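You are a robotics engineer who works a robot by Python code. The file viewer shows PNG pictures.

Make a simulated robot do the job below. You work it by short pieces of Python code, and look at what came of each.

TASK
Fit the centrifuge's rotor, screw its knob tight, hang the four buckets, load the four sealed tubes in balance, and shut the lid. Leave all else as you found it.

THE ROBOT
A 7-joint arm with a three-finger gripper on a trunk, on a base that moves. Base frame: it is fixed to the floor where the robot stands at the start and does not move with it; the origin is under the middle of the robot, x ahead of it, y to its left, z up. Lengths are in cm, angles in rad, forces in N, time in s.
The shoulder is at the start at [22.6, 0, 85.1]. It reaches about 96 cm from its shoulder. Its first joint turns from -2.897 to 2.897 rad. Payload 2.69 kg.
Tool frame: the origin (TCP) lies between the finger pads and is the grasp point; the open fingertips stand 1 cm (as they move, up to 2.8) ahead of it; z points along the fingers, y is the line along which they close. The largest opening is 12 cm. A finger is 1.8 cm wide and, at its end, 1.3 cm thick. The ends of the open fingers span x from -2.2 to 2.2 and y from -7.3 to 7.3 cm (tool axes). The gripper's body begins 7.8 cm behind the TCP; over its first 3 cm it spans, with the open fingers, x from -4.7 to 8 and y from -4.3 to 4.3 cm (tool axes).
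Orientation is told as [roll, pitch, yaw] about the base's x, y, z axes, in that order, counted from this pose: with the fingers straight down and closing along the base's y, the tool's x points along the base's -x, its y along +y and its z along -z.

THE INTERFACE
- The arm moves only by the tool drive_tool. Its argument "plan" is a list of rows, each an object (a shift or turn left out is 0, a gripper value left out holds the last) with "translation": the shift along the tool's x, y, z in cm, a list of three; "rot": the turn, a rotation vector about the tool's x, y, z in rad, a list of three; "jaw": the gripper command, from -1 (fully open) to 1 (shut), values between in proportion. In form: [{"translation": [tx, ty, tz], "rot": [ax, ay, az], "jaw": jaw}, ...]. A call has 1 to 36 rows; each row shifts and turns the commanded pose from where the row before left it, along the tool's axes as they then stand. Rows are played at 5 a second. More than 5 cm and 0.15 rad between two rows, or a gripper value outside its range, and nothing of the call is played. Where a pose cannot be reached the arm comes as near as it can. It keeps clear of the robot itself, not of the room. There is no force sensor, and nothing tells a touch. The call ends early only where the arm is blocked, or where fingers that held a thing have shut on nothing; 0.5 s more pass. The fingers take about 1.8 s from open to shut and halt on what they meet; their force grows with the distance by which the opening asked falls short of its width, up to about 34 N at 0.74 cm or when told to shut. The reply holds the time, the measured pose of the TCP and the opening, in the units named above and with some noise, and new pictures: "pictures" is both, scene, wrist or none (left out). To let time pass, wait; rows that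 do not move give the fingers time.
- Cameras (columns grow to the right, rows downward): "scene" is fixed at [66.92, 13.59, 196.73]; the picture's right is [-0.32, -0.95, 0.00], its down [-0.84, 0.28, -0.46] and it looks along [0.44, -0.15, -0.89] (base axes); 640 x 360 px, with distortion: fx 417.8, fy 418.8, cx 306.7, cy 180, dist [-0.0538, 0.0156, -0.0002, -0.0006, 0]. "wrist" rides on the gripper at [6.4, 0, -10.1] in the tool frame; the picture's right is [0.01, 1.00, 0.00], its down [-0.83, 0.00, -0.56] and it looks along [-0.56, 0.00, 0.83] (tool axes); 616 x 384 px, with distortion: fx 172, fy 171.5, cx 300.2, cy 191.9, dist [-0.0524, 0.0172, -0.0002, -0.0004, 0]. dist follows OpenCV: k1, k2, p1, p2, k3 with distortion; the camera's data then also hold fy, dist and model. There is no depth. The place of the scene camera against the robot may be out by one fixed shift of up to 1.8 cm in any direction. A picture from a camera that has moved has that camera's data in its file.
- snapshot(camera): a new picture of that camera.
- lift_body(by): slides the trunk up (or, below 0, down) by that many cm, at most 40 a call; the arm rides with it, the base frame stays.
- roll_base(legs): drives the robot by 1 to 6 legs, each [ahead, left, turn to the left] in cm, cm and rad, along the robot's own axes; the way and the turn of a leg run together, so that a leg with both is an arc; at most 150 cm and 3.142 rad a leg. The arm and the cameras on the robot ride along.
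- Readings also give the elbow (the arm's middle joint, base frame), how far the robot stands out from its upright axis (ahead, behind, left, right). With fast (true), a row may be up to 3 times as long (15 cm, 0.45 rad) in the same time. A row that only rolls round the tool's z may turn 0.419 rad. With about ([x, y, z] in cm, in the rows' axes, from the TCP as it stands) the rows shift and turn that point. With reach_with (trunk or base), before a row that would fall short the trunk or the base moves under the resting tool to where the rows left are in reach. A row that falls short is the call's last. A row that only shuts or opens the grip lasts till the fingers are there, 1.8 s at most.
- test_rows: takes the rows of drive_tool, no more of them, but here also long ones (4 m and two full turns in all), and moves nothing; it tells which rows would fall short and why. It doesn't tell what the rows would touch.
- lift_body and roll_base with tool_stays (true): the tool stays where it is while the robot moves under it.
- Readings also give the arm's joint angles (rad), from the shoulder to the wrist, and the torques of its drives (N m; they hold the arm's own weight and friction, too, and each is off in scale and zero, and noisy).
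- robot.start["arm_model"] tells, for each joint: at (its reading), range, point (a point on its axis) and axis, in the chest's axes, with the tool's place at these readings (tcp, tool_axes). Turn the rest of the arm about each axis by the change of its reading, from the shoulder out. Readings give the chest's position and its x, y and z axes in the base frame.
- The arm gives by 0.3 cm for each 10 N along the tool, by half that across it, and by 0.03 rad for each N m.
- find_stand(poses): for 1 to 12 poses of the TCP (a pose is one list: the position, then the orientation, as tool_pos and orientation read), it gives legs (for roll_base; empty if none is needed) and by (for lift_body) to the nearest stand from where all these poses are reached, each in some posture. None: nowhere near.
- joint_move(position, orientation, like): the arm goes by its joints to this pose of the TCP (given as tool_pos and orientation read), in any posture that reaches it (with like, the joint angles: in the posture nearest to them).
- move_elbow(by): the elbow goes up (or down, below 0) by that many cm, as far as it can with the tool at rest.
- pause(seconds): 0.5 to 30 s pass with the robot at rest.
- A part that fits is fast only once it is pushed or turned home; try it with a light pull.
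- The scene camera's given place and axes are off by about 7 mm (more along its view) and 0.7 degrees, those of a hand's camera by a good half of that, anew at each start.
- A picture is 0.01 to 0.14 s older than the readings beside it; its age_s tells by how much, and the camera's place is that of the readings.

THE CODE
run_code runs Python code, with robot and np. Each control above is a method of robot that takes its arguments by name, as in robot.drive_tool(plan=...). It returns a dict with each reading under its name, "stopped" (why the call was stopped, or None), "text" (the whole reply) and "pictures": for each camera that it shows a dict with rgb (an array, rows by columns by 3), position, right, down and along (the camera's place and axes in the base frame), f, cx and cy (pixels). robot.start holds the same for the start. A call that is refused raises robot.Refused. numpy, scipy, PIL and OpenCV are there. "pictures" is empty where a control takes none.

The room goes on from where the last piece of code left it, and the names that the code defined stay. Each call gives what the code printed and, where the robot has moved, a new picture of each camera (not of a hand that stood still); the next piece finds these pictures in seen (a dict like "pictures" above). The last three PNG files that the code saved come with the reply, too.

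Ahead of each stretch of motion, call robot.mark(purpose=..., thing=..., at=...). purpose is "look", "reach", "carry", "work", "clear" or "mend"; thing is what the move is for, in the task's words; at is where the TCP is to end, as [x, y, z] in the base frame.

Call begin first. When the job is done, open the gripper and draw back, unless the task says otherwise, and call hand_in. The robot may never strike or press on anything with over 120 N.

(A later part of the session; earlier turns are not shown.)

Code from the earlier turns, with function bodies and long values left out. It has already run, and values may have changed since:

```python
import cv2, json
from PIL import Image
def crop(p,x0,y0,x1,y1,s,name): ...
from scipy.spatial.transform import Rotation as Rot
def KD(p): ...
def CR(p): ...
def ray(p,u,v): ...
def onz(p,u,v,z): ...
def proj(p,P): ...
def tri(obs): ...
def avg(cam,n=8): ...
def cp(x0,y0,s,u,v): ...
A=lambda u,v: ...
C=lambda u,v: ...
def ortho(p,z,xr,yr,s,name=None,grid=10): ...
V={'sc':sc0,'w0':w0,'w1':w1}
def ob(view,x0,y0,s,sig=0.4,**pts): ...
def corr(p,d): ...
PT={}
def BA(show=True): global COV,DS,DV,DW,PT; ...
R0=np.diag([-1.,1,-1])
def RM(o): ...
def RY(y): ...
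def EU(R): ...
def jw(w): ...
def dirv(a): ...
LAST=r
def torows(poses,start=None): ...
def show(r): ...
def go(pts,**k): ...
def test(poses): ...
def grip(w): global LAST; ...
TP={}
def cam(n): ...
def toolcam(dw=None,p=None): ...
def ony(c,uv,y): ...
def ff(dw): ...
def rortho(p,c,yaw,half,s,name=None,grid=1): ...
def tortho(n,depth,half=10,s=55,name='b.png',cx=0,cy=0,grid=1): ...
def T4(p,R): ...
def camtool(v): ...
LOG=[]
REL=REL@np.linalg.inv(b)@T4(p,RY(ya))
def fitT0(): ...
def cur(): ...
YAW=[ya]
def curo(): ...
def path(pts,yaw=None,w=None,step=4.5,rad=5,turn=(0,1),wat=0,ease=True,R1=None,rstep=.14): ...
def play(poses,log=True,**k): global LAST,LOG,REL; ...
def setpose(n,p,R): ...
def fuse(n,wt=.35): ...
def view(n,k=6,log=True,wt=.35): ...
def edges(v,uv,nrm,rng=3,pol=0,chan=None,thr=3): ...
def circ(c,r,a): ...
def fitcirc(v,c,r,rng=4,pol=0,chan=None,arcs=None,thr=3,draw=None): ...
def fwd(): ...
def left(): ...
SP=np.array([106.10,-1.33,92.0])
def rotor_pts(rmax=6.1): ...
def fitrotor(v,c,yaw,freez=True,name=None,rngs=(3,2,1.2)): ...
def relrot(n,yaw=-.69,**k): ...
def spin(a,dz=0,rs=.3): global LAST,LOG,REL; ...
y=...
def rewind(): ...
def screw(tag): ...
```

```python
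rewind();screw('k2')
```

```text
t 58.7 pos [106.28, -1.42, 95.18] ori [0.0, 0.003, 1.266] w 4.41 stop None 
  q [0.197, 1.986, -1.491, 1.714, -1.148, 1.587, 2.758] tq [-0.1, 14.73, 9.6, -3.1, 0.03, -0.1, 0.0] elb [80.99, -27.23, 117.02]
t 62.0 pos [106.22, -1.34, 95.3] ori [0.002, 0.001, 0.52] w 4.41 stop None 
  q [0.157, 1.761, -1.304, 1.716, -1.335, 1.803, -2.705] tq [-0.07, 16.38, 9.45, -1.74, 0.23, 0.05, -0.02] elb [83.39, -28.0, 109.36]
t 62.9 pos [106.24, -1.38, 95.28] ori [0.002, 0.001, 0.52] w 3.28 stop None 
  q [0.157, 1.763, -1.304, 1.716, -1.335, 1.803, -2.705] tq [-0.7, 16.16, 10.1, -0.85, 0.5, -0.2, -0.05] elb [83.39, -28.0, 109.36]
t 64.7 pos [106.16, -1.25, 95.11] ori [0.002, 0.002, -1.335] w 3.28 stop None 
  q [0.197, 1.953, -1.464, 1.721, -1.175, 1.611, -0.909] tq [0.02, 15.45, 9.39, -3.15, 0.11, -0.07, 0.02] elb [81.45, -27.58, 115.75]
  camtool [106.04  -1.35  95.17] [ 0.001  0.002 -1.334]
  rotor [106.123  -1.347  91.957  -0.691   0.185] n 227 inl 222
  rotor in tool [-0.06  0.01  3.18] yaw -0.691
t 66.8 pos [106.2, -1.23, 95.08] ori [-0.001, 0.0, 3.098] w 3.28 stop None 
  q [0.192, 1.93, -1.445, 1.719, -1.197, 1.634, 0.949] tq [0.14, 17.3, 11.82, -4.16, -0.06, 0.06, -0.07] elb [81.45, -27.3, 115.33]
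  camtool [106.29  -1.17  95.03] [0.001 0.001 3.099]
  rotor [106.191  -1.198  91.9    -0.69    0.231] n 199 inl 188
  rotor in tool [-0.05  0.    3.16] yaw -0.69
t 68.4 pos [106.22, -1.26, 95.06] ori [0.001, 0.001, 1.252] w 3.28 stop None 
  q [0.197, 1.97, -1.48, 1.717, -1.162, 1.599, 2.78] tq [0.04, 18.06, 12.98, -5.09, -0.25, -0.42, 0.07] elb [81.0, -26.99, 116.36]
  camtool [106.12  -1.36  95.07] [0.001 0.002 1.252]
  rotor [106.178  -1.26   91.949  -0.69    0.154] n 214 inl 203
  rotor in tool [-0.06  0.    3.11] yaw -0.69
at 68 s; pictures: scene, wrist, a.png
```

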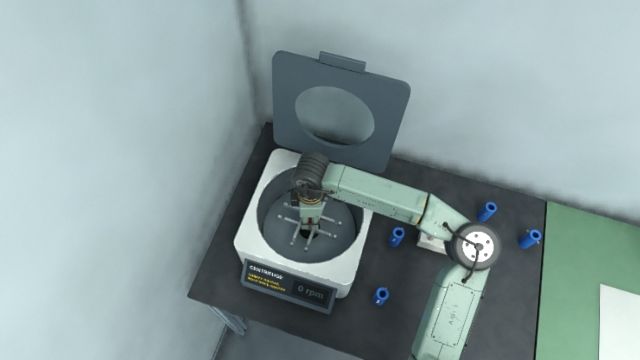

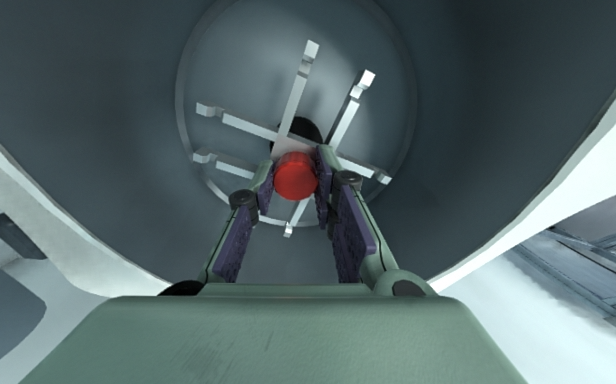

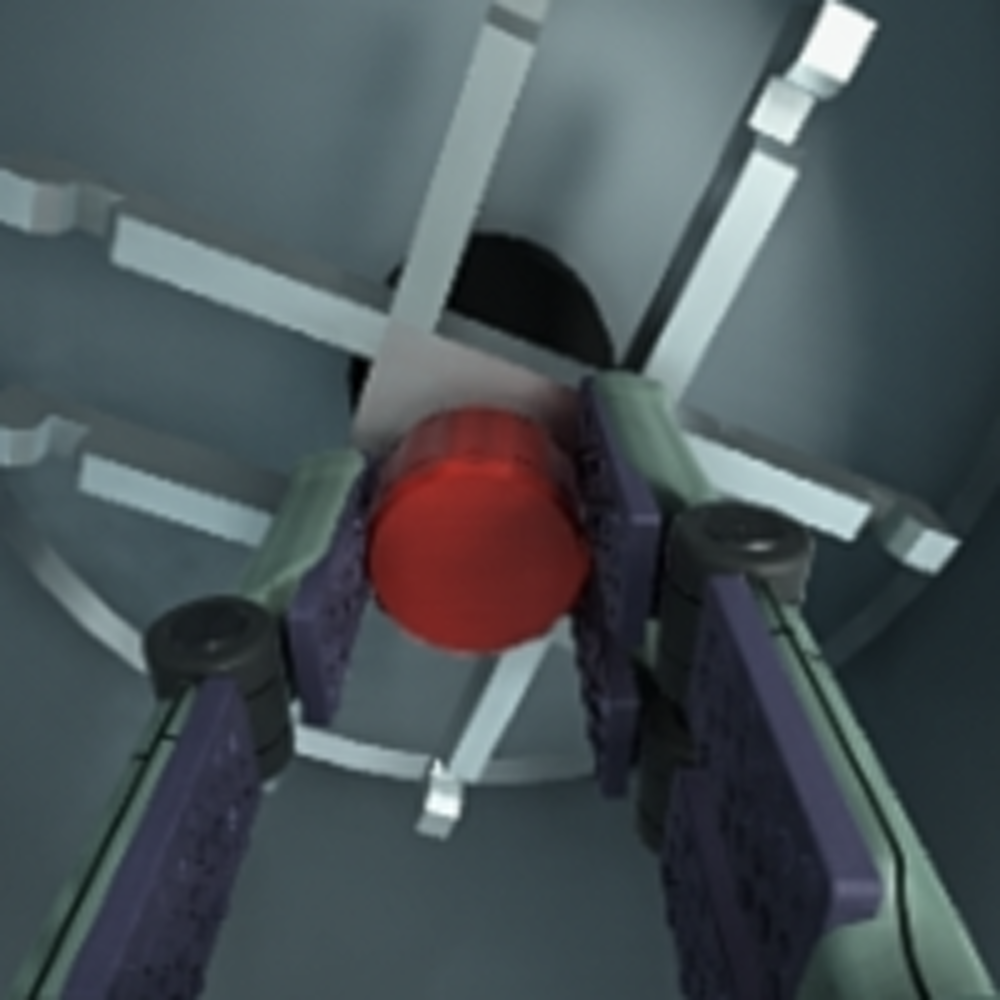

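```python
def screw(tag):
    for i,a in enumerate((2.78,2.78)):
        spin(a,rs=.35)
        n=f'{tag}{i}';view(n,4,log=False,wt=1);d,y=relrot(n)
        if abs(LAST['joint torques'][6])>.2 or LAST['stopped'] or abs(y+.69)>.03: break
    crop(V[n],200,70,400,270,5,'a.png')
rewind();view('k3',4,log=False,wt=1);relrot('k3');screw('k3')
```

```text
t 69.8 pos [106.25, -1.35, 95.17] ori [0.001, 0.001, 1.253] w 4.39 stop None 
  q [0.195, 1.972, -1.478, 1.714, -1.159, 1.6, 2.777] tq [-0.02, 14.64, 9.74, -2.99, 0.04, -0.08, 0.01] elb [80.89, -27.39, 116.25]
t 73.3 pos [106.18, -1.22, 95.26] ori [0.002, 0.0, 0.525] w 4.39 stop None 
  q [0.166, 1.801, -1.339, 1.717, -1.302, 1.761, -2.719] tq [-0.26, 15.63, 10.39, -2.33, 0.11, 0.02, -0.02] elb [83.03, -27.88, 111.01]
t 74.2 pos [106.19, -1.4, 95.17] ori [-0.002, 0.0, 0.524] w 3.28 stop None 
  q [0.168, 1.803, -1.339, 1.719, -1.306, 1.759, -2.717] tq [-0.85, 15.57, 9.66, -1.06, 0.87, 0.16, -0.02] elb [83.03, -27.88, 111.01]
  camtool [106.19  -1.29  95.18] [-0.003  0.001  0.527]
  rotor [106.213  -1.337  91.868  -0.689   0.143] n 207 inl 203
  rotor in tool [-0.02  0.    3.3 ] yaw -0.689
t 76.3 pos [106.15, -1.28, 95.32] ori [0.0, 0.0, -2.26] w 3.28 stop None 
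  q [0.192, 1.927, -1.442, 1.717, -1.199, 1.641, 0.026] tq [-0.41, 15.53, 9.67, -3.05, 0.21, -0.35, -0.03] elb [81.55, -27.5, 115.11]
  camtool [106.15  -1.26  95.23] [-0.002 -0.    -2.26 ]
  rotor [106.145  -1.284  92.024  -0.691   0.226] n 229 inl 213
  rotor in tool [-0.02  0.01  3.25] yaw -0.691
t 78.5 pos [106.27, -1.34, 95.21] ori [-0.002, 0.0, 1.242] w 3.28 stop None 
  q [0.197, 1.958, -1.466, 1.719, -1.175, 1.609, 2.796] tq [-0.47, 15.93, 9.94, -2.86, 0.89, 0.31, 0.05] elb [81.18, -27.49, 116.01]
  camtool [106.27  -1.44  95.3 ] [-0.003  0.001  1.243]
  rotor [106.282  -1.37   92.058  -0.69    0.15 ] n 211 inl 206
  rotor in tool [-0.02  0.    3.2 ] yaw -0.69
at 78 s; pictures: scene, wrist, a.png
```

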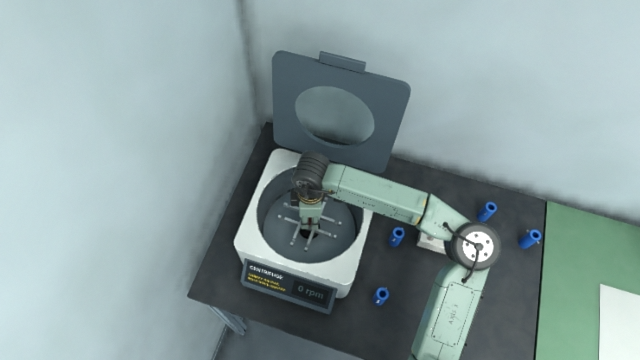

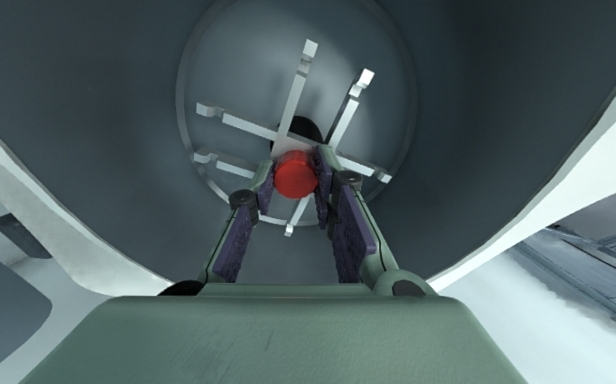

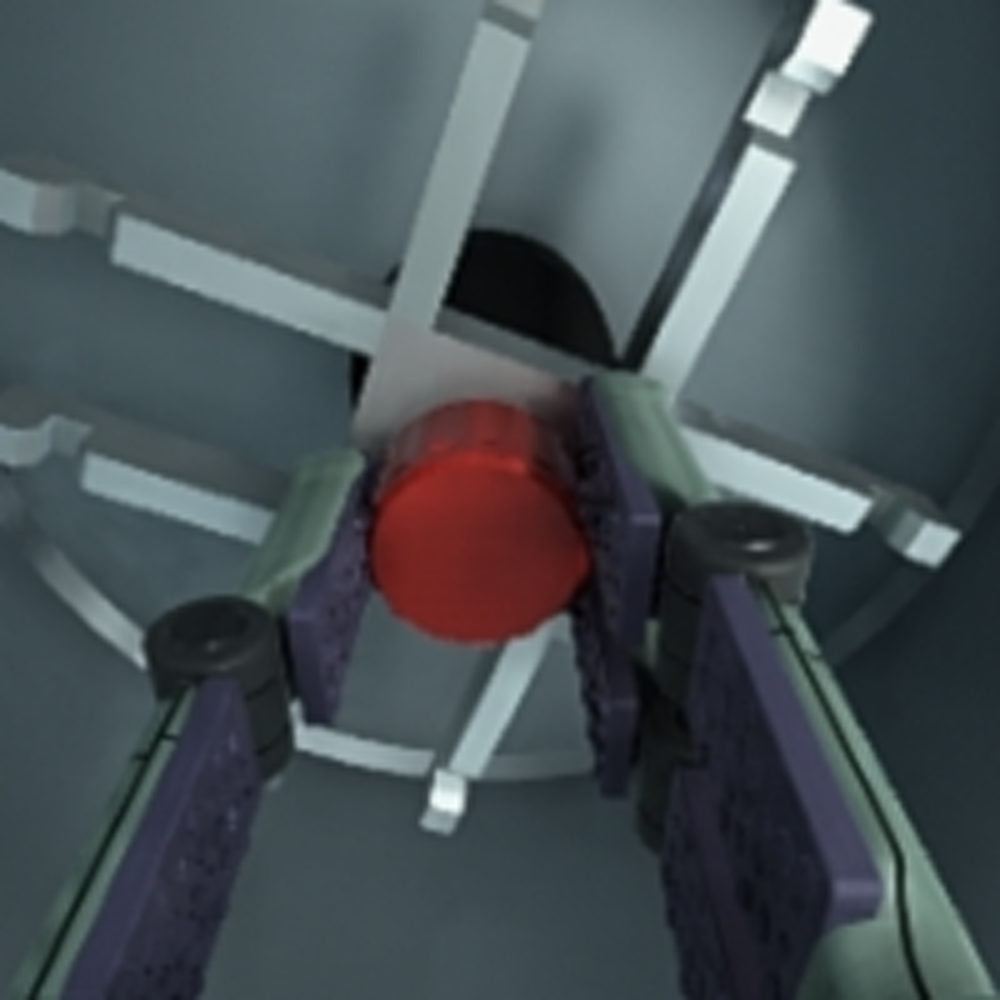

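```python
rewind();view('k4',4,log=False,wt=1);relrot('k4');screw('k4')
```

```text
t 79.2 pos [106.09, -1.29, 95.3] ori [-0.002, -0.001, 1.249] w 4.41 stop None 
  q [0.197, 1.96, -1.464, 1.721, -1.173, 1.609, 2.793] tq [0.0, 15.11, 9.75, -3.11, 0.05, -0.04, -0.03] elb [81.16, -27.54, 115.92]
t 82.5 pos [106.24, -1.47, 95.31] ori [0.003, 0.0, 0.539] w 4.41 stop None 
  q [0.164, 1.784, -1.323, 1.716, -1.316, 1.778, -2.73] tq [0.05, 16.31, 9.9, -2.06, 0.11, 0.01, 0.03] elb [83.14, -28.13, 110.58]
t 83.4 pos [106.27, -1.51, 95.31] ori [0.003, 0.0, 0.539] w 3.26 stop None 
  q [0.164, 1.785, -1.323, 1.716, -1.316, 1.778, -2.73] tq [-0.58, 16.23, 10.1, -1.44, 0.35, -0.16, -0.03] elb [83.14, -28.13, 110.58]
  camtool [106.13  -1.36  95.26] [0.001 0.001 0.541]
  rotor [106.236  -1.384  91.977  -0.69    0.132] n 208 inl 200
  rotor in tool [-0.06  0.02  3.31] yaw -0.69
t 85.4 pos [106.23, -1.31, 95.25] ori [0.0, 0.0, -2.233] w 3.26 stop None 
  q [0.197, 1.95, -1.457, 1.721, -1.182, 1.618, -0.007] tq [1.33, 16.08, 9.67, -3.95, 0.1, 0.72, 0.35] elb [81.09, -27.35, 115.7]
  camtool [106.05  -1.24  95.23] [ 0.002  0.002 -2.232]
  rotor [106.127  -1.335  91.976  -0.69    0.19 ] n 229 inl 207
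  rotor in tool [-0.06  0.02  3.26] yaw -0.69
at 85 s; pictures: scene, wrist, a.png
```

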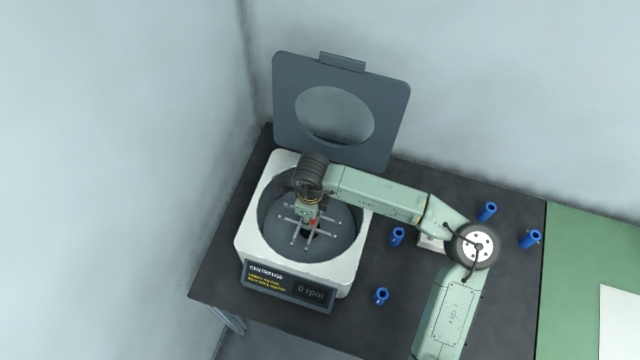

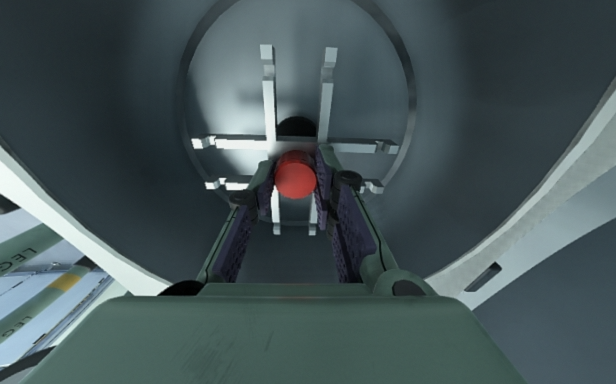

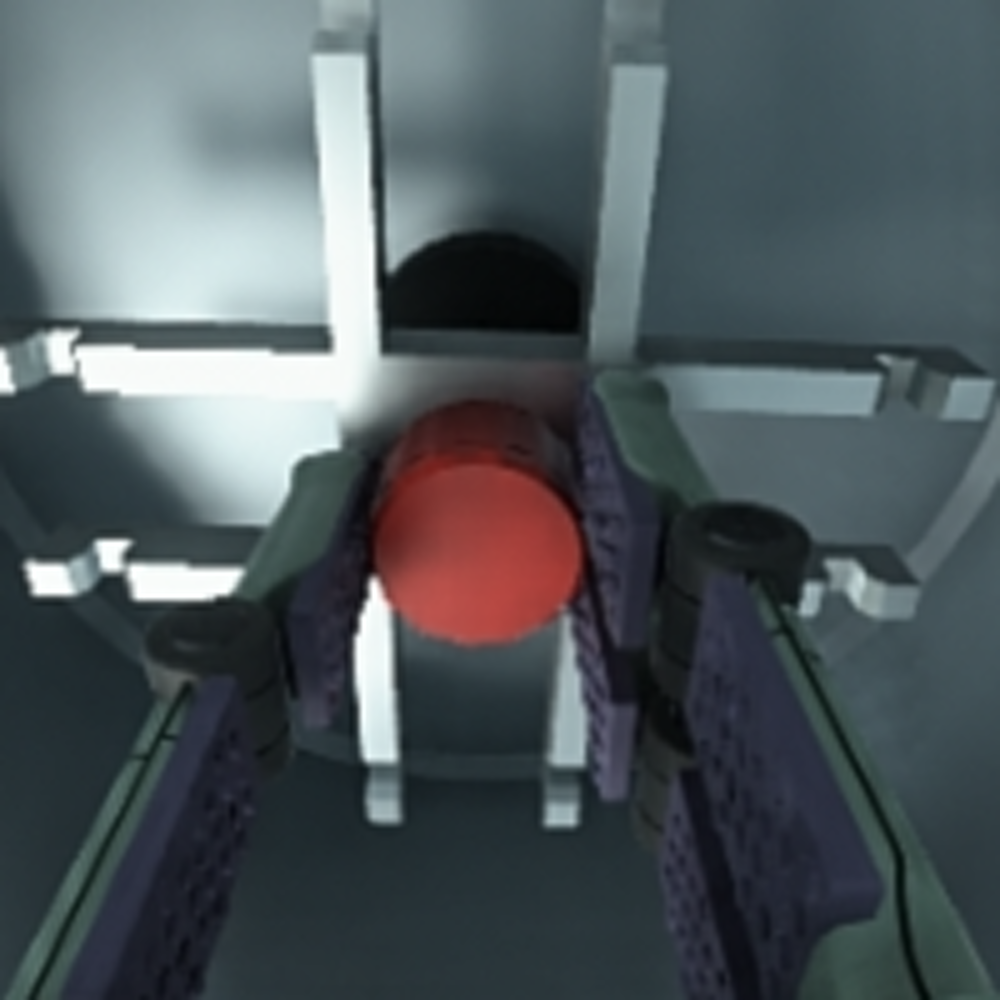

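```python
spin(.55,rs=.14);view('k5',6,log=False,wt=1);relrot('k5')
crop(np.hstack([V['k40']['rgb'][140:210,260:330],V['k5']['rgb'][140:210,260:330]]),0,0,140,70,11,'a.png')
```

```text
t 86.7 pos [106.28, -1.31, 95.28] ori [-0.004, -0.005, -2.776] w 3.26 stop None 
  q [0.194, 1.96, -1.47, 1.71, -1.164, 1.613, 0.527] tq [1.96, 16.3, 9.04, -3.73, -0.48, 0.4, 0.56] elb [81.31, -27.11, 116.12]
  camtool [106.13  -1.09  95.29] [-0.004 -0.006 -2.774]
  rotor [106.139  -1.239  91.986  -0.689   0.247] n 216 inl 211
  rotor in tool [-0.06  0.03  3.3 ] yaw -0.689
at 87 s; pictures: scene, wrist, a.png
```

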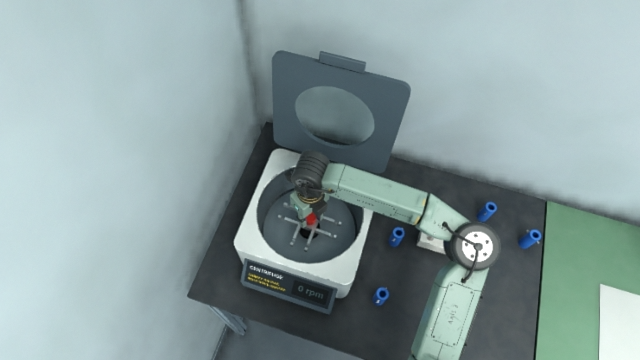

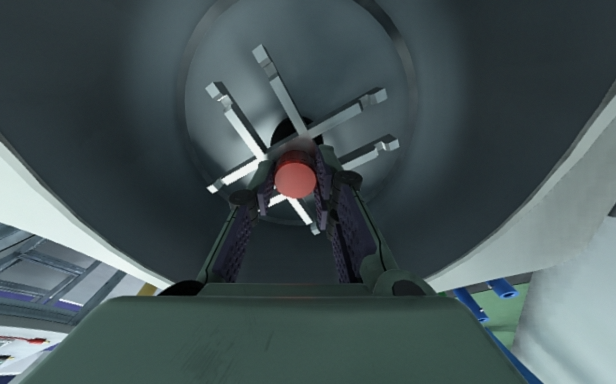

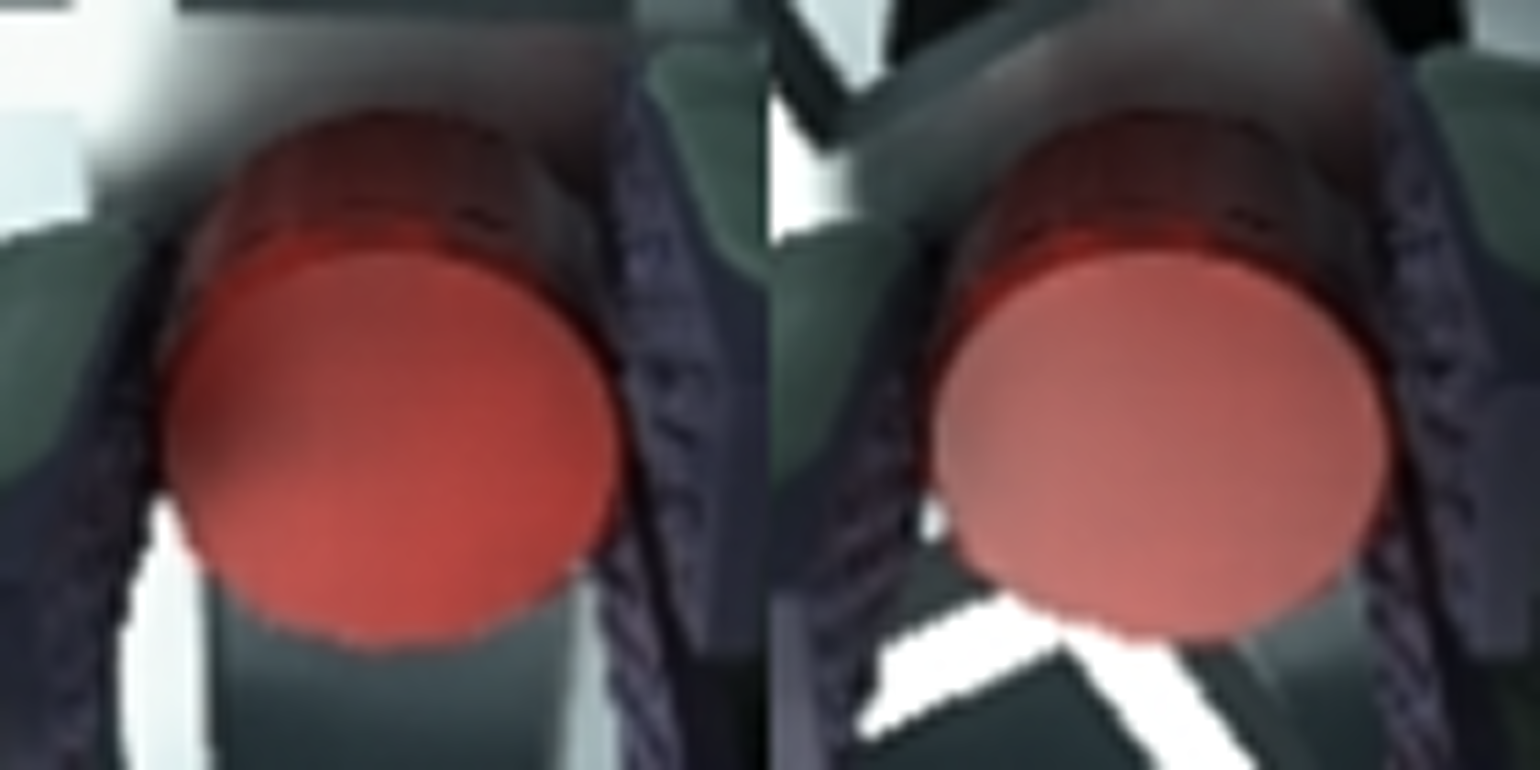

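```python
spin(.38,rs=.13);view('k6',6,log=False,wt=1);relrot('k6')
crop(np.clip(np.hstack([V['k5']['rgb'][140:210,260:330],V['k6']['rgb'][140:210,260:330]])*1.5,0,255).astype(np.uint8),0,0,140,70,11,'a.png')
```

```text
t 87.7 pos [106.2, -1.33, 95.28] ori [0.002, 0.001, 3.121] w 3.26 stop None 
  q [0.195, 1.951, -1.459, 1.721, -1.18, 1.616, 0.922] tq [1.3, 15.18, 9.62, -3.58, -0.29, 0.18, 0.53] elb [81.02, -27.58, 115.75]
  camtool [106.21  -1.19  95.19] [-0.001  0.003  3.122]
  rotor [106.229  -1.262  91.94   -0.69    0.227] n 206 inl 194
  rotor in tool [ 0.02 -0.    3.29] yaw -0.69
at 88 s; pictures: scene, wrist, a.png
```

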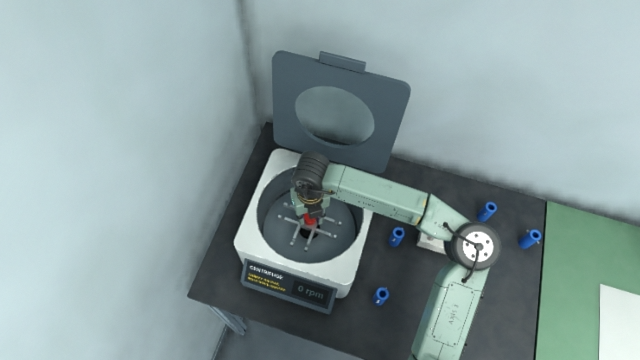

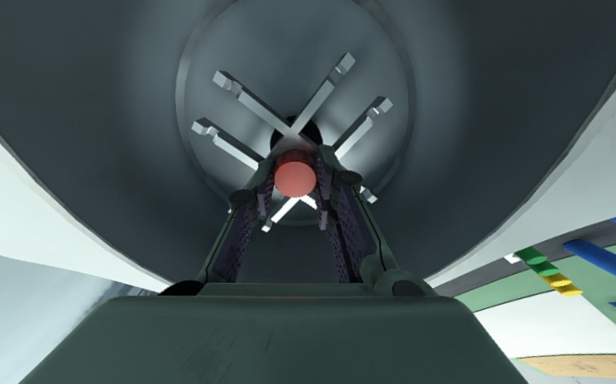

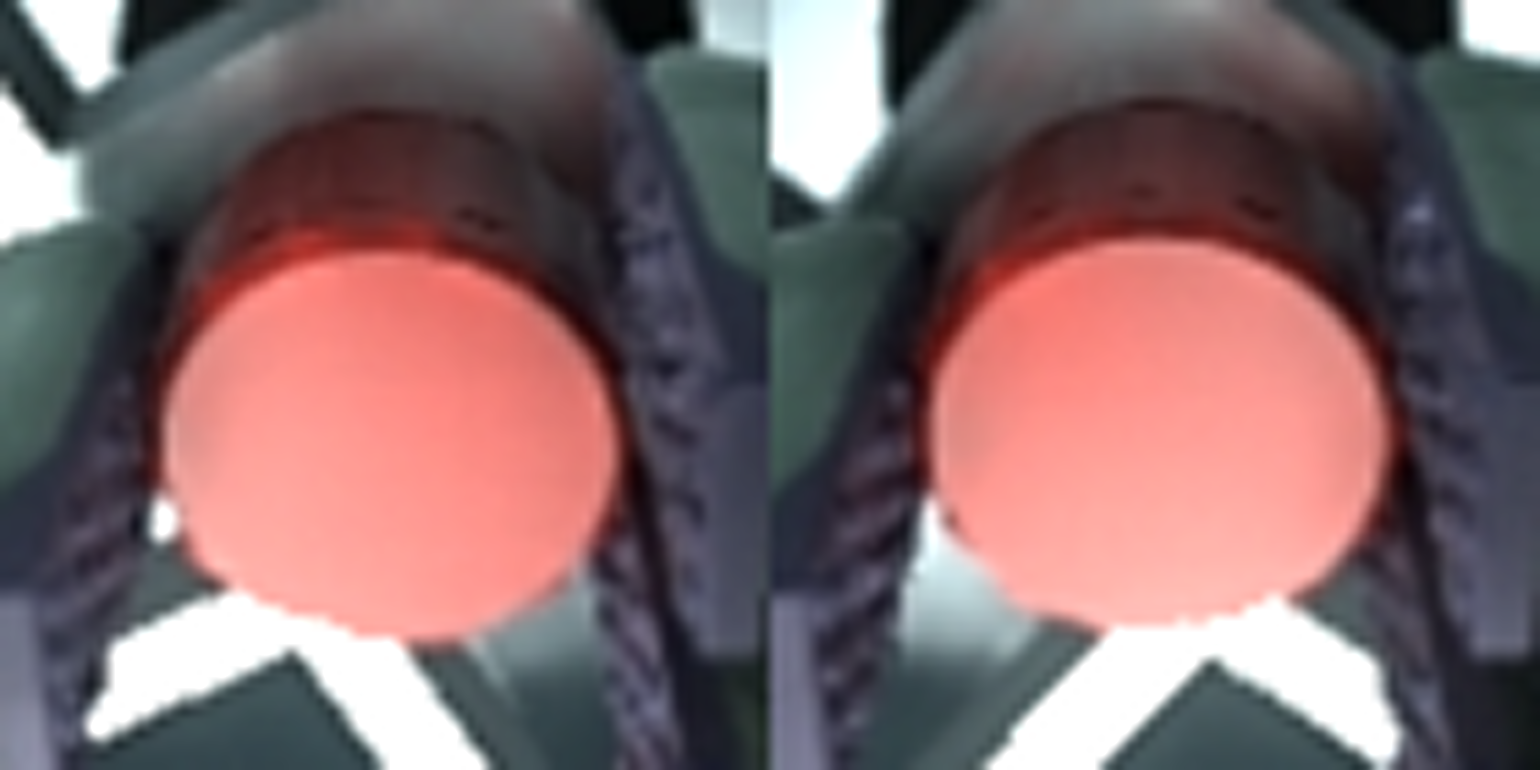

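```python
spin(.75,rs=.15);view('k7',6,log=False,wt=1);relrot('k7')
crop(np.clip(np.hstack([V['k6']['rgb'][140:210,260:330],V['k7']['rgb'][140:210,260:330]])*1.5,0,255).astype(np.uint8),0,0,140,70,11,'a.png')
```

```text
t 89.1 pos [106.26, -1.42, 95.3] ori [-0.003, -0.001, 2.375] w 3.26 stop None 
  q [0.192, 1.923, -1.436, 1.714, -1.199, 1.642, 1.672] tq [0.69, 15.25, 8.55, -3.08, 0.07, 0.0, 0.44] elb [81.75, -27.63, 114.88]
  camtool [106.17  -1.28  95.22] [-0.004 -0.002  2.378]
  rotor [106.172  -1.322  91.964  -0.693   0.191] n 217 inl 197
  rotor in tool [-0.05  0.02  3.3 ] yaw -0.693
at 89 s; pictures: scene, wrist, a.png
```

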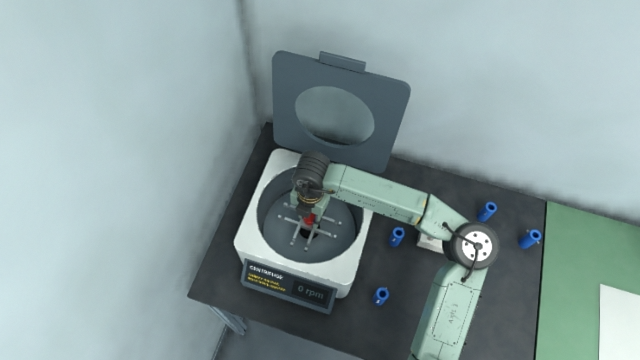

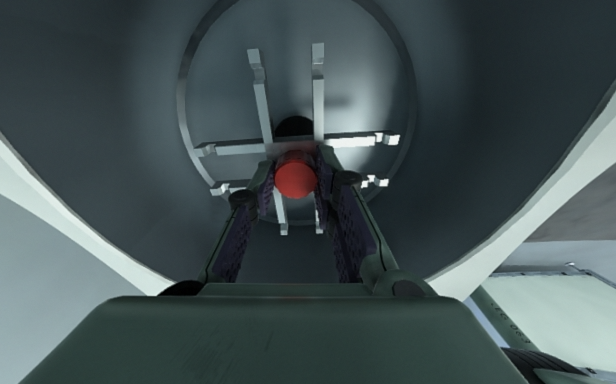

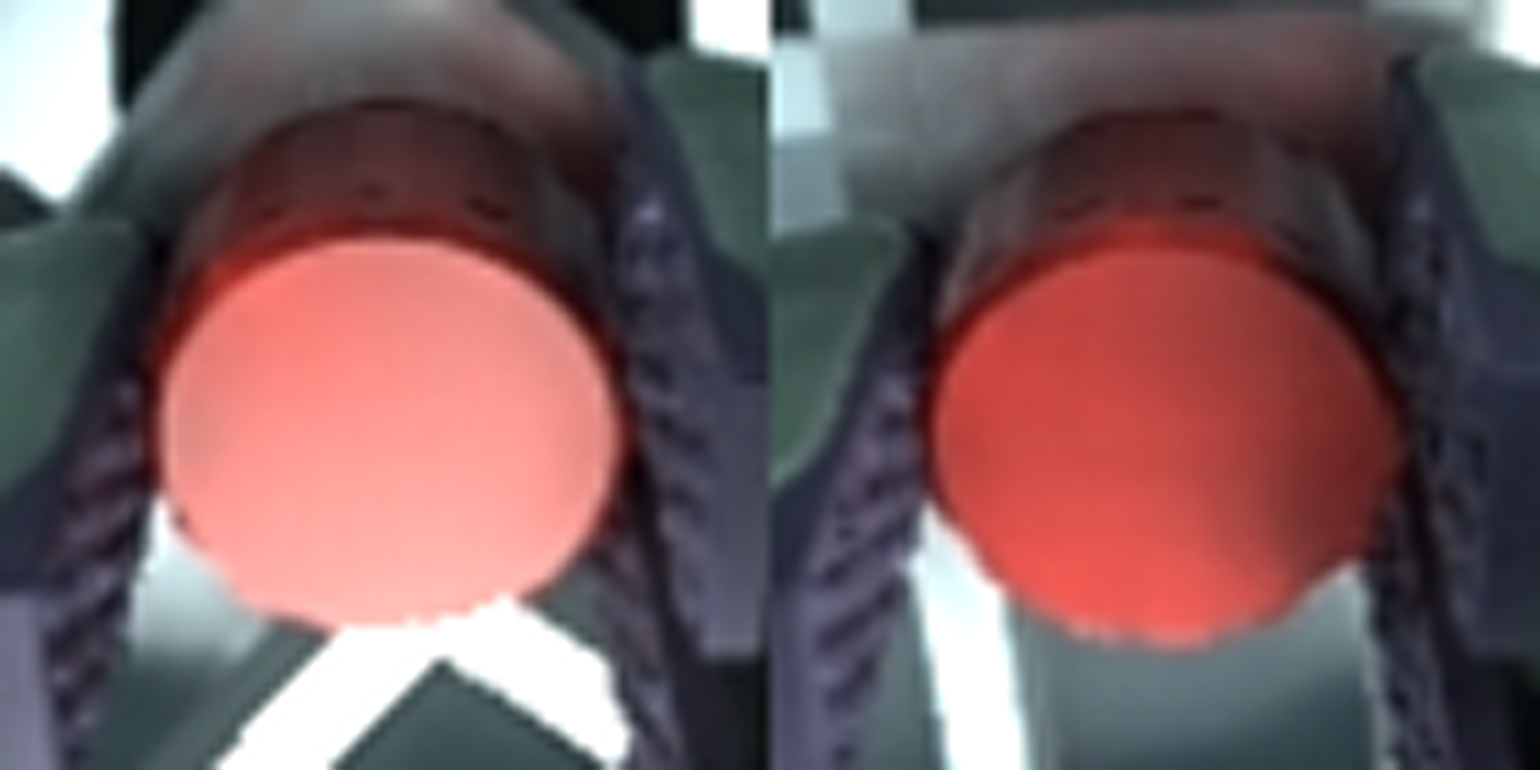

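```python
rowsI=[]
for n in('k40','k5','k6','k7'):
    c,y=fitrotor(cam(n),SP,-.69)
    a=np.linspace(2.0,-1.9,1170);zs=np.linspace(2.5,0,150);Aa,Z=np.meshgrid(a,zs)
    P=np.stack([c[0]+1.68*np.cos(Aa+y+.69),c[1]+1.68*np.sin(Aa+y+.69),c[2]+Z],-1).reshape(-1,3)
    uv=proj(cam(n),P).reshape(150,-1,2).astype(np.float32)
    im=cv2.remap(V[n]['rgb'],uv[...,0],uv[...,1],cv2.INTER_CUBIC).astype(float)
    rowsI.append(np.clip((im-15)*3.2,0,255).astype(np.uint8))
Image.fromarray(np.vstack(rowsI)).save('a.png')
```

```text
rotor [106.127  -1.335  91.976  -0.69    0.19 ] n 229 inl 207
  rotor [106.139  -1.239  91.986  -0.689   0.247] n 216 inl 211
  rotor [106.229  -1.262  91.94   -0.69    0.227] n 206 inl 194
  rotor [106.172  -1.322  91.964  -0.693   0.191] n 217 inl 197
at 89 s; pictures: a.png
```

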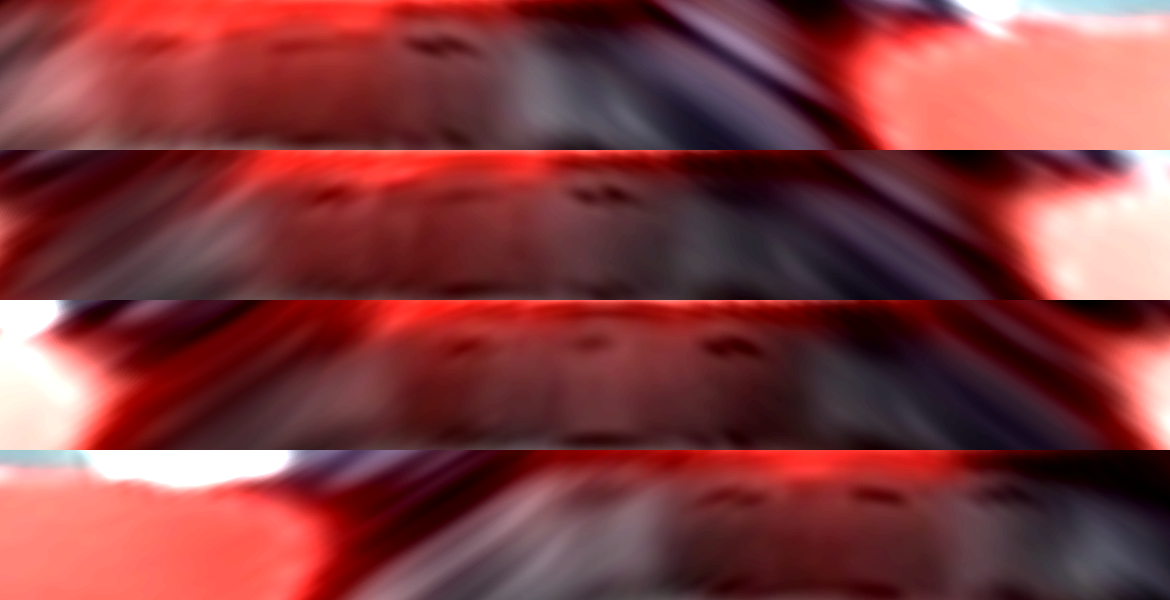

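```python
ob('w2',440,115,9,sig=.7,p1a=(965,225),p1b=(405,585));ob('w6',140,0,4,p1a=(1152,223),p1b=(1036,379));ob('w1',125,50,7,p1a=(906,79),p1b=(883,270))
BA(['p1a','p1b','b1','b2','b3','b4'])
tiles=[]
for b,vs in dict(b1=('w1','w5','w6','sc'),b2=('w1','w9','w6','w7'),b3=('w6','w15','w16','sc'),b4=('w1','w2','w5','w6')).items():
    tiles.append(np.hstack([rortho(cam(n),np.r_[PT[b][:2],PT['p1a'][2]],0,4,36,None,2) for n in vs]))
Image.fromarray(np.vstack(tiles)).save('a.png')
for n in('w1','w2','w5','w6'): print(n,fitcirc(cam(n),PT['b1'],1.5,rng=2,pol=-1,chan=[-.7,0,1]))
```

```text
DS [ 0.7279  0.8557 -0.2507  0.0032  0.0029  0.0014] 
DW [ 0.3242 -0.1019 -0.0436 -0.0057  0.0039 -0.0026] 
 sd [0.0279 0.081  0.1136 0.0022 0.0014 0.0013] rms 0.26
big {}
b1 [ 81.87 -12.72  89.53] [0.05 0.06 0.16]
b2 [ 95.59 -23.44  89.58] [0.09 0.06 0.2 ]
b3 [ 94.06 -51.65  89.48] [0.18 0.28 0.32]
b4 [ 82.71 -58.96  89.61] [0.08 0.26 0.26]
p1a [ 80.51 -10.94  88.1 ] [0.06 0.06 0.16]
p1b [ 83.27 -14.57  87.96] [0.06 0.07 0.17]
w1 (array([ 81.92528681, -12.75134374,  89.5274285 ]), np.float64(1.571), 180)
w2 (array([ 81.90699682, -12.7682234 ,  89.5274285 ]), np.float64(1.541), 166)
w5 (array([ 81.7320178, -12.7900092,  89.5274285]), np.float64(1.545), 166)
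w6 (array([ 81.91561718, -12.76454043,  89.5274285 ]), np.float64(1.557), 163)
at 89 s; pictures: a.png
```

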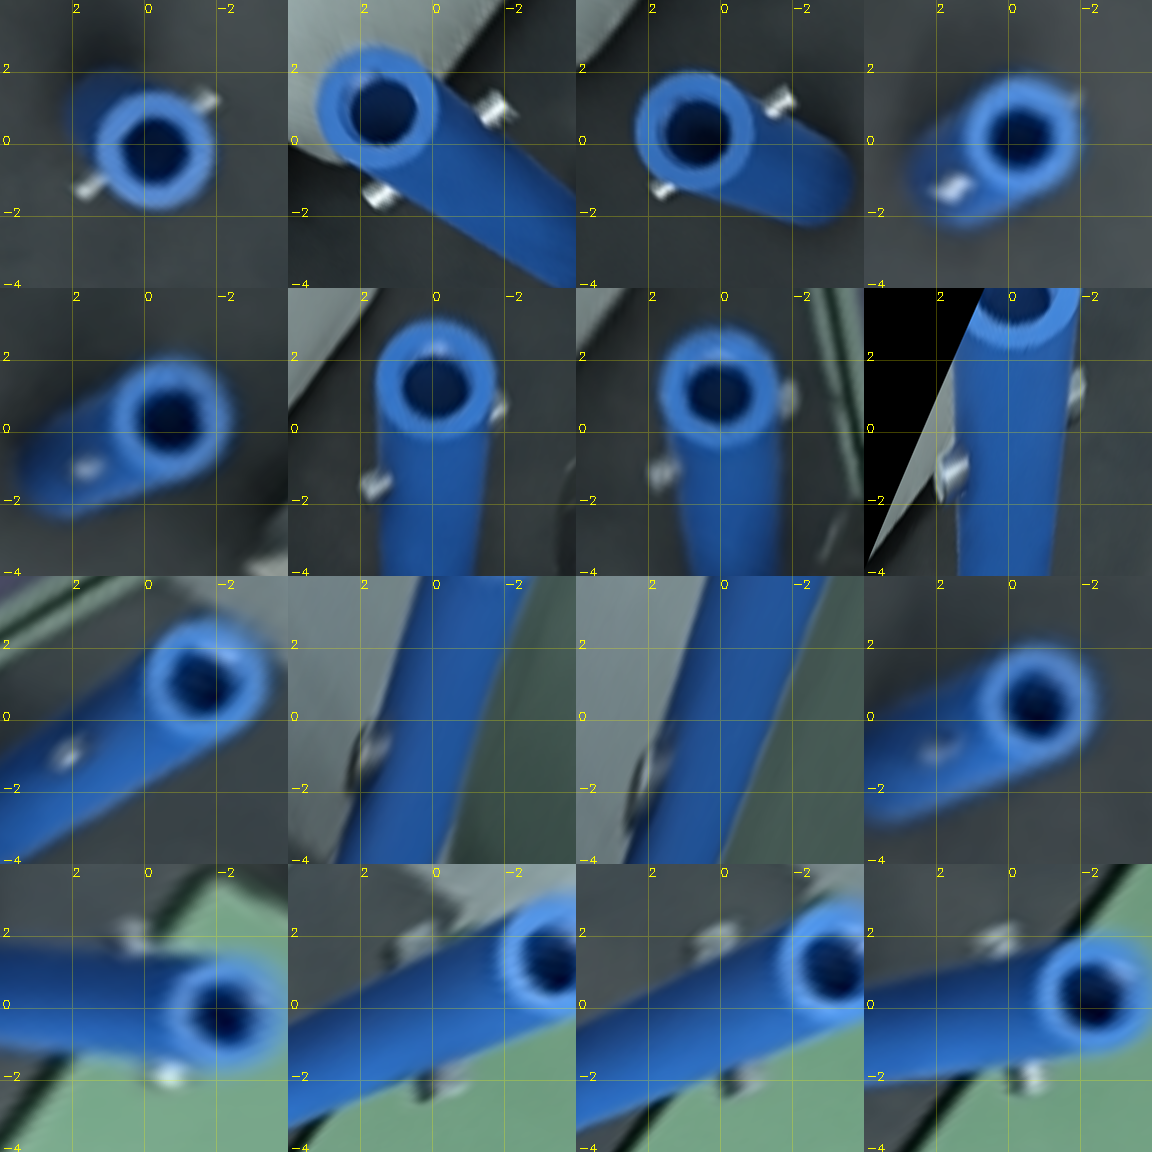

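```python
SP=np.array([106.15,-1.33,91.97])
p=cur()[0]
robot.mark(purpose='clear',thing='knob',at=[106.1,-1.3,102.0])
grip(4.8)
B={'b1':(np.array([81.88,-12.77,89.5]),-.92),'b2':(np.array([95.57,-23.46,89.5]),-1.02),'b3':(np.array([94.06,-51.65,89.5]),-1.12),'b4':(np.array([82.7,-59.05,89.5]),-2.93)}
b,yb=B['b1']
robot.mark(purpose='reach',thing='bucket',at=[float(b[0]),float(b[1]),90.8])
ps=path([[p[0],p[1],103.5],[b[0],b[1],103.5],[b[0],b[1],93.2]],yaw=yb,rad=5,turn=(.08,.88),rstep=.148)
test(ps);play(ps)
def tview(n):
    c=toolcam(p=V[n]);return dict(c,position=R0@c['position'],right=R0@c['right'],down=R0@c['down'],along=R0@c['along'])
def seebucket(n,depth=None):
    depth=TP[n][0][2]-89.5 if depth is None else depth
    c,r_,k=fitcirc(tview(n),[0,0,-depth],1.52,rng=5,pol=-1,chan=[-.5,0,1]);print('  top in hand (fwd,left,z)',c.round(2),r_,k)
    Image.fromarray(np.hstack([tortho(n,depth,3,120,None),tortho(n,depth+1.5,3,120,None)])).save('b.png');return c
view('b1a');c=seebucket('b1a')
```

```text
t 89.8 pos [106.27, -1.43, 95.27] ori [0.006, -0.002, 2.359] w 4.77 stop None 
  q [0.188, 1.93, -1.443, 1.712, -1.197, 1.644, 1.689] tq [-0.13, 15.75, 9.51, -3.07, 0.1, -0.07, 0.05] elb [81.75, -27.22, 115.05]
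every row is in reach
t 95.2 pos [81.91, -12.63, 93.3] ori [-0.002, 0.002, -0.923] w 4.77 stop None 
  q [0.958, 1.801, -1.105, 2.471, -1.059, 1.665, -1.281] tq [0.04, 9.9, 7.16, -3.81, 0.06, -0.15, 0.08] elb [58.18, -39.52, 111.87]
  err [0.03 0.14 0.1 ] rows 25 est [ 81.88 -12.76  93.21] [-0.    0.   -0.92]
  camtool [ 81.87 -12.5   93.36] [-0.002  0.002 -0.92 ]
  top in hand (fwd,left,z) [ 0.22 -0.06 -3.75] 1.545 170
at 95 s; pictures: scene, wrist, b.png
```

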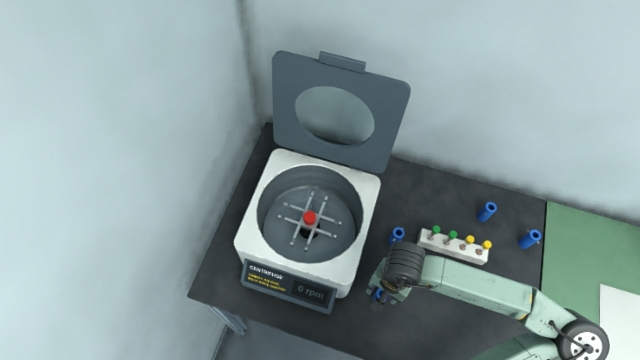

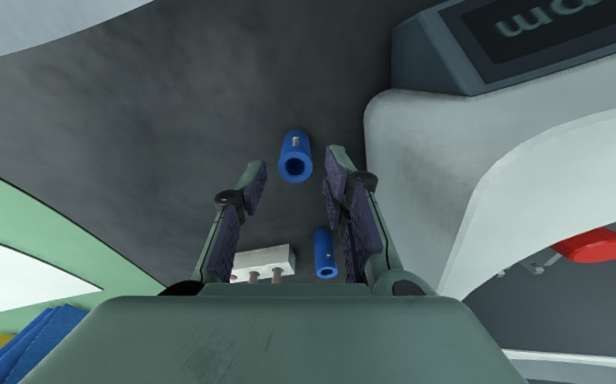

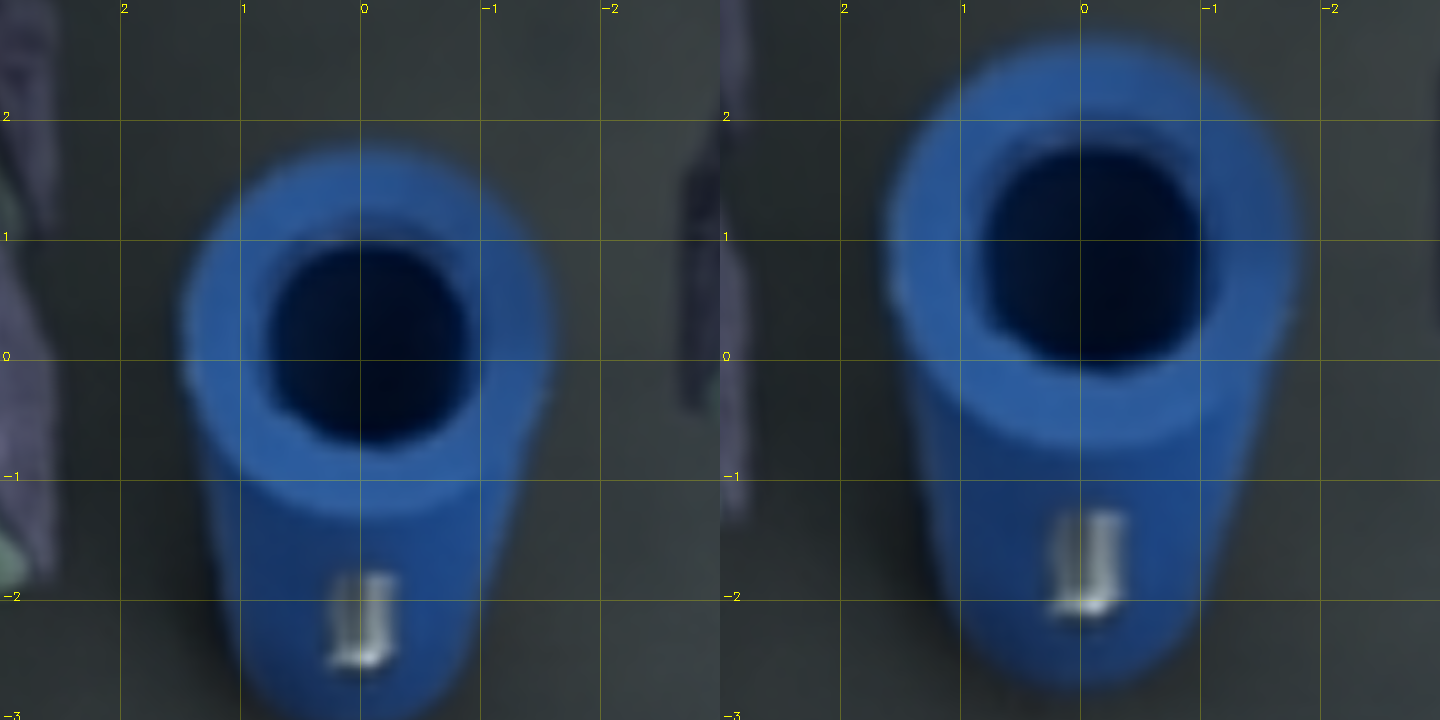

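```python
def takebucket(n,c,dyaw=0):
    p=cur()[0]+(c[0]-.04)*fwd()+c[1]*left();p[2]=90.75
    go([p],yaw=curo()[2]+dyaw,w=4.2,step=1.5)
    grip(0)
    view(n);return seebucket(n)
c=takebucket('b1b',c,-.008)
```

```text
t 96.3 pos [81.87, -12.94, 90.71] ori [-0.002, 0.001, -0.931] w 4.19 stop None 
  q [0.967, 1.773, -1.175, 2.503, -1.131, 1.635, -1.272] tq [0.46, 9.89, 7.19, -3.49, 0.16, -0.18, 0.05] elb [58.11, -39.99, 110.49]
  err [-0.08 -0.   -0.04] rows 3 est [ 81.94 -12.94  90.75] [-0.     0.    -0.928]
t 97.0 pos [81.89, -12.95, 90.72] ori [-0.002, 0.001, -0.931] w 2.99 stop None 
  q [0.967, 1.773, -1.176, 2.503, -1.131, 1.635, -1.272] tq [-0.46, 10.16, 7.18, -3.78, 0.05, 0.01, -0.03] elb [58.11, -39.99, 110.49]
  camtool [ 81.8  -12.88  90.77] [-0.003  0.003 -0.931]
  top in hand (fwd,left,z) [ 0.    0.02 -1.25] 1.542 137
at 97 s; pictures: scene, wrist, b.png
```

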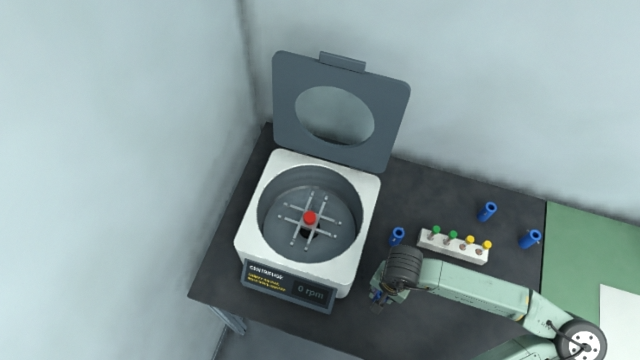

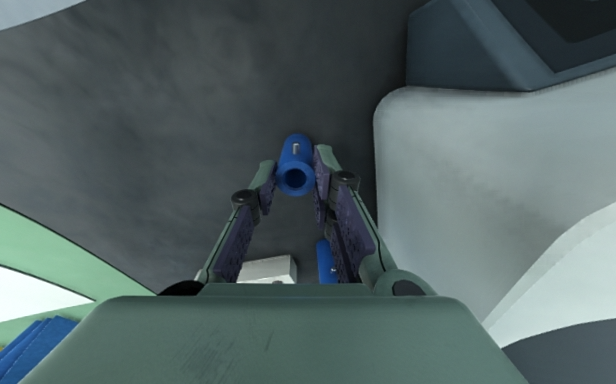

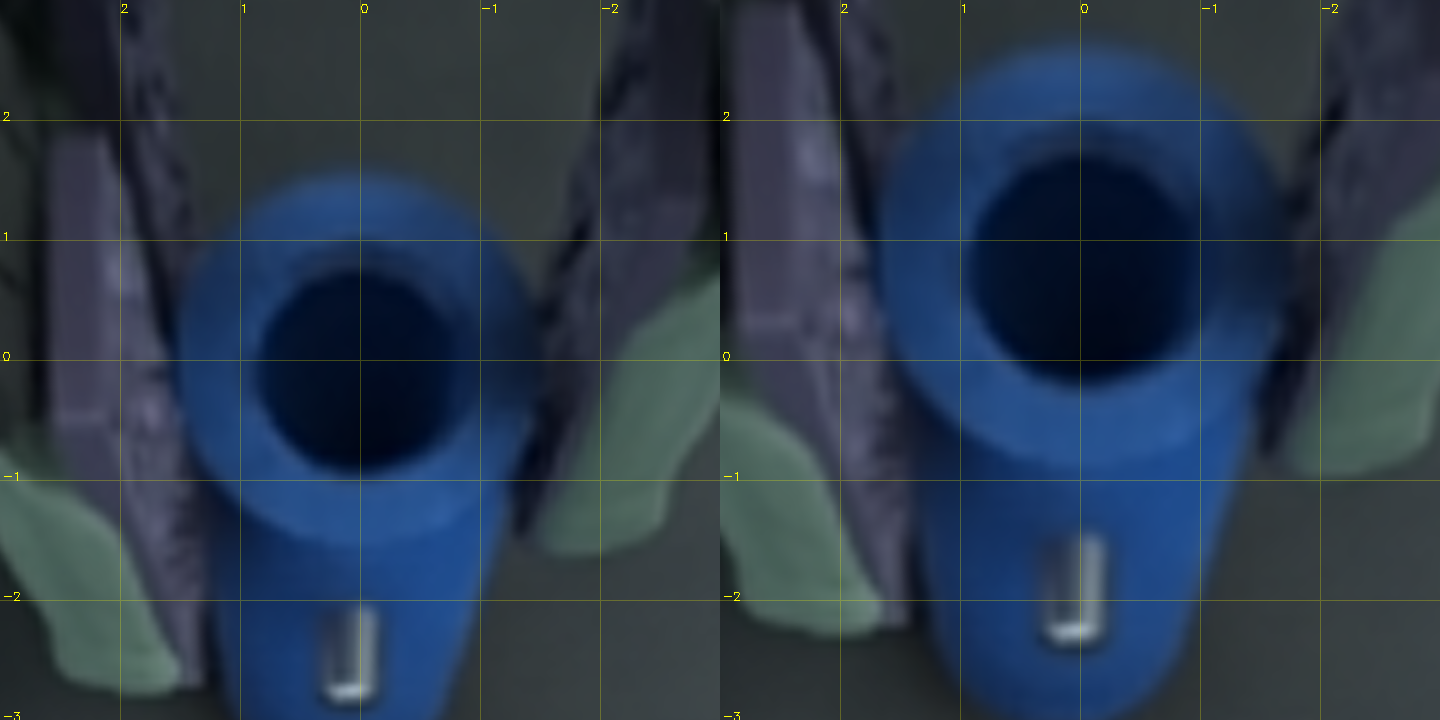

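```python
YR=-0.690
def slot(k): return SP+7.0*dirv(YR+k*np.pi/2)
def inhand(n,k):
    """fork centre in hand axes (fwd,left,depth) and the rotor's yaw against the hand"""
    c,y=fitrotor(cam(n),SP,YR,name='a.png');p,R,_=TP[n];d=R.T@(c+7.0*dirv(y+k*np.pi/2)-p)
    e=(y+(k-1)*np.pi/2-EU(R)[2]+np.pi/2)%np.pi-np.pi/2
    print('  fork fwd %.2f left %.2f depth %.2f dyaw %.3f'%(-d[0],d[1],d[2],e));return np.array([-d[0],d[1],d[2],e])
def carrybucket(n,k,yaw,dep=1.25):
    s=slot(k);p=cur()[0]
    robot.mark(purpose='carry',thing='bucket',at=[float(s[0]),float(s[1]),94.2])
    ps=path([[p[0],p[1],109],[s[0],s[1],109],[s[0],s[1],101.7]],yaw=yaw,rad=4,step=3.6,turn=(.12,.92))
    t=robot.test_rows(plan=torows(ps))['text'];print(t);assert 'every row' in t
    play(ps);view(n,8);c=seebucket(n,dep);return c,inhand(n,k)
c,f=carrybucket('b1c',1,YR+.015)
```

```text
every row is in reach
t 101.0 pos [110.69, 3.87, 101.82] ori [-0.006, -0.001, -0.677] w 2.99 stop None 
  q [-0.047, 1.986, -1.426, 1.407, -1.18, 1.773, -1.597] tq [-0.09, 17.56, 9.62, -2.99, 0.05, -0.09, -0.03] elb [85.78, -20.69, 117.05]
  err [ 0.08 -0.2   0.12] rows 18 est [110.61   4.06 101.7 ] [-0.     0.    -0.675]
  camtool [110.51   3.96 101.74] [-0.005 -0.002 -0.675]
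  top in hand (fwd,left,z) [ 0.01  0.01 -1.25] 1.547 107
  rotor [106.193  -1.343  91.915  -0.689   0.158] n 230 inl 223
  fork fwd -0.01 left 0.10 depth 9.82 dyaw -0.014
at 101 s; pictures: scene, wrist, b.png, a.png
```

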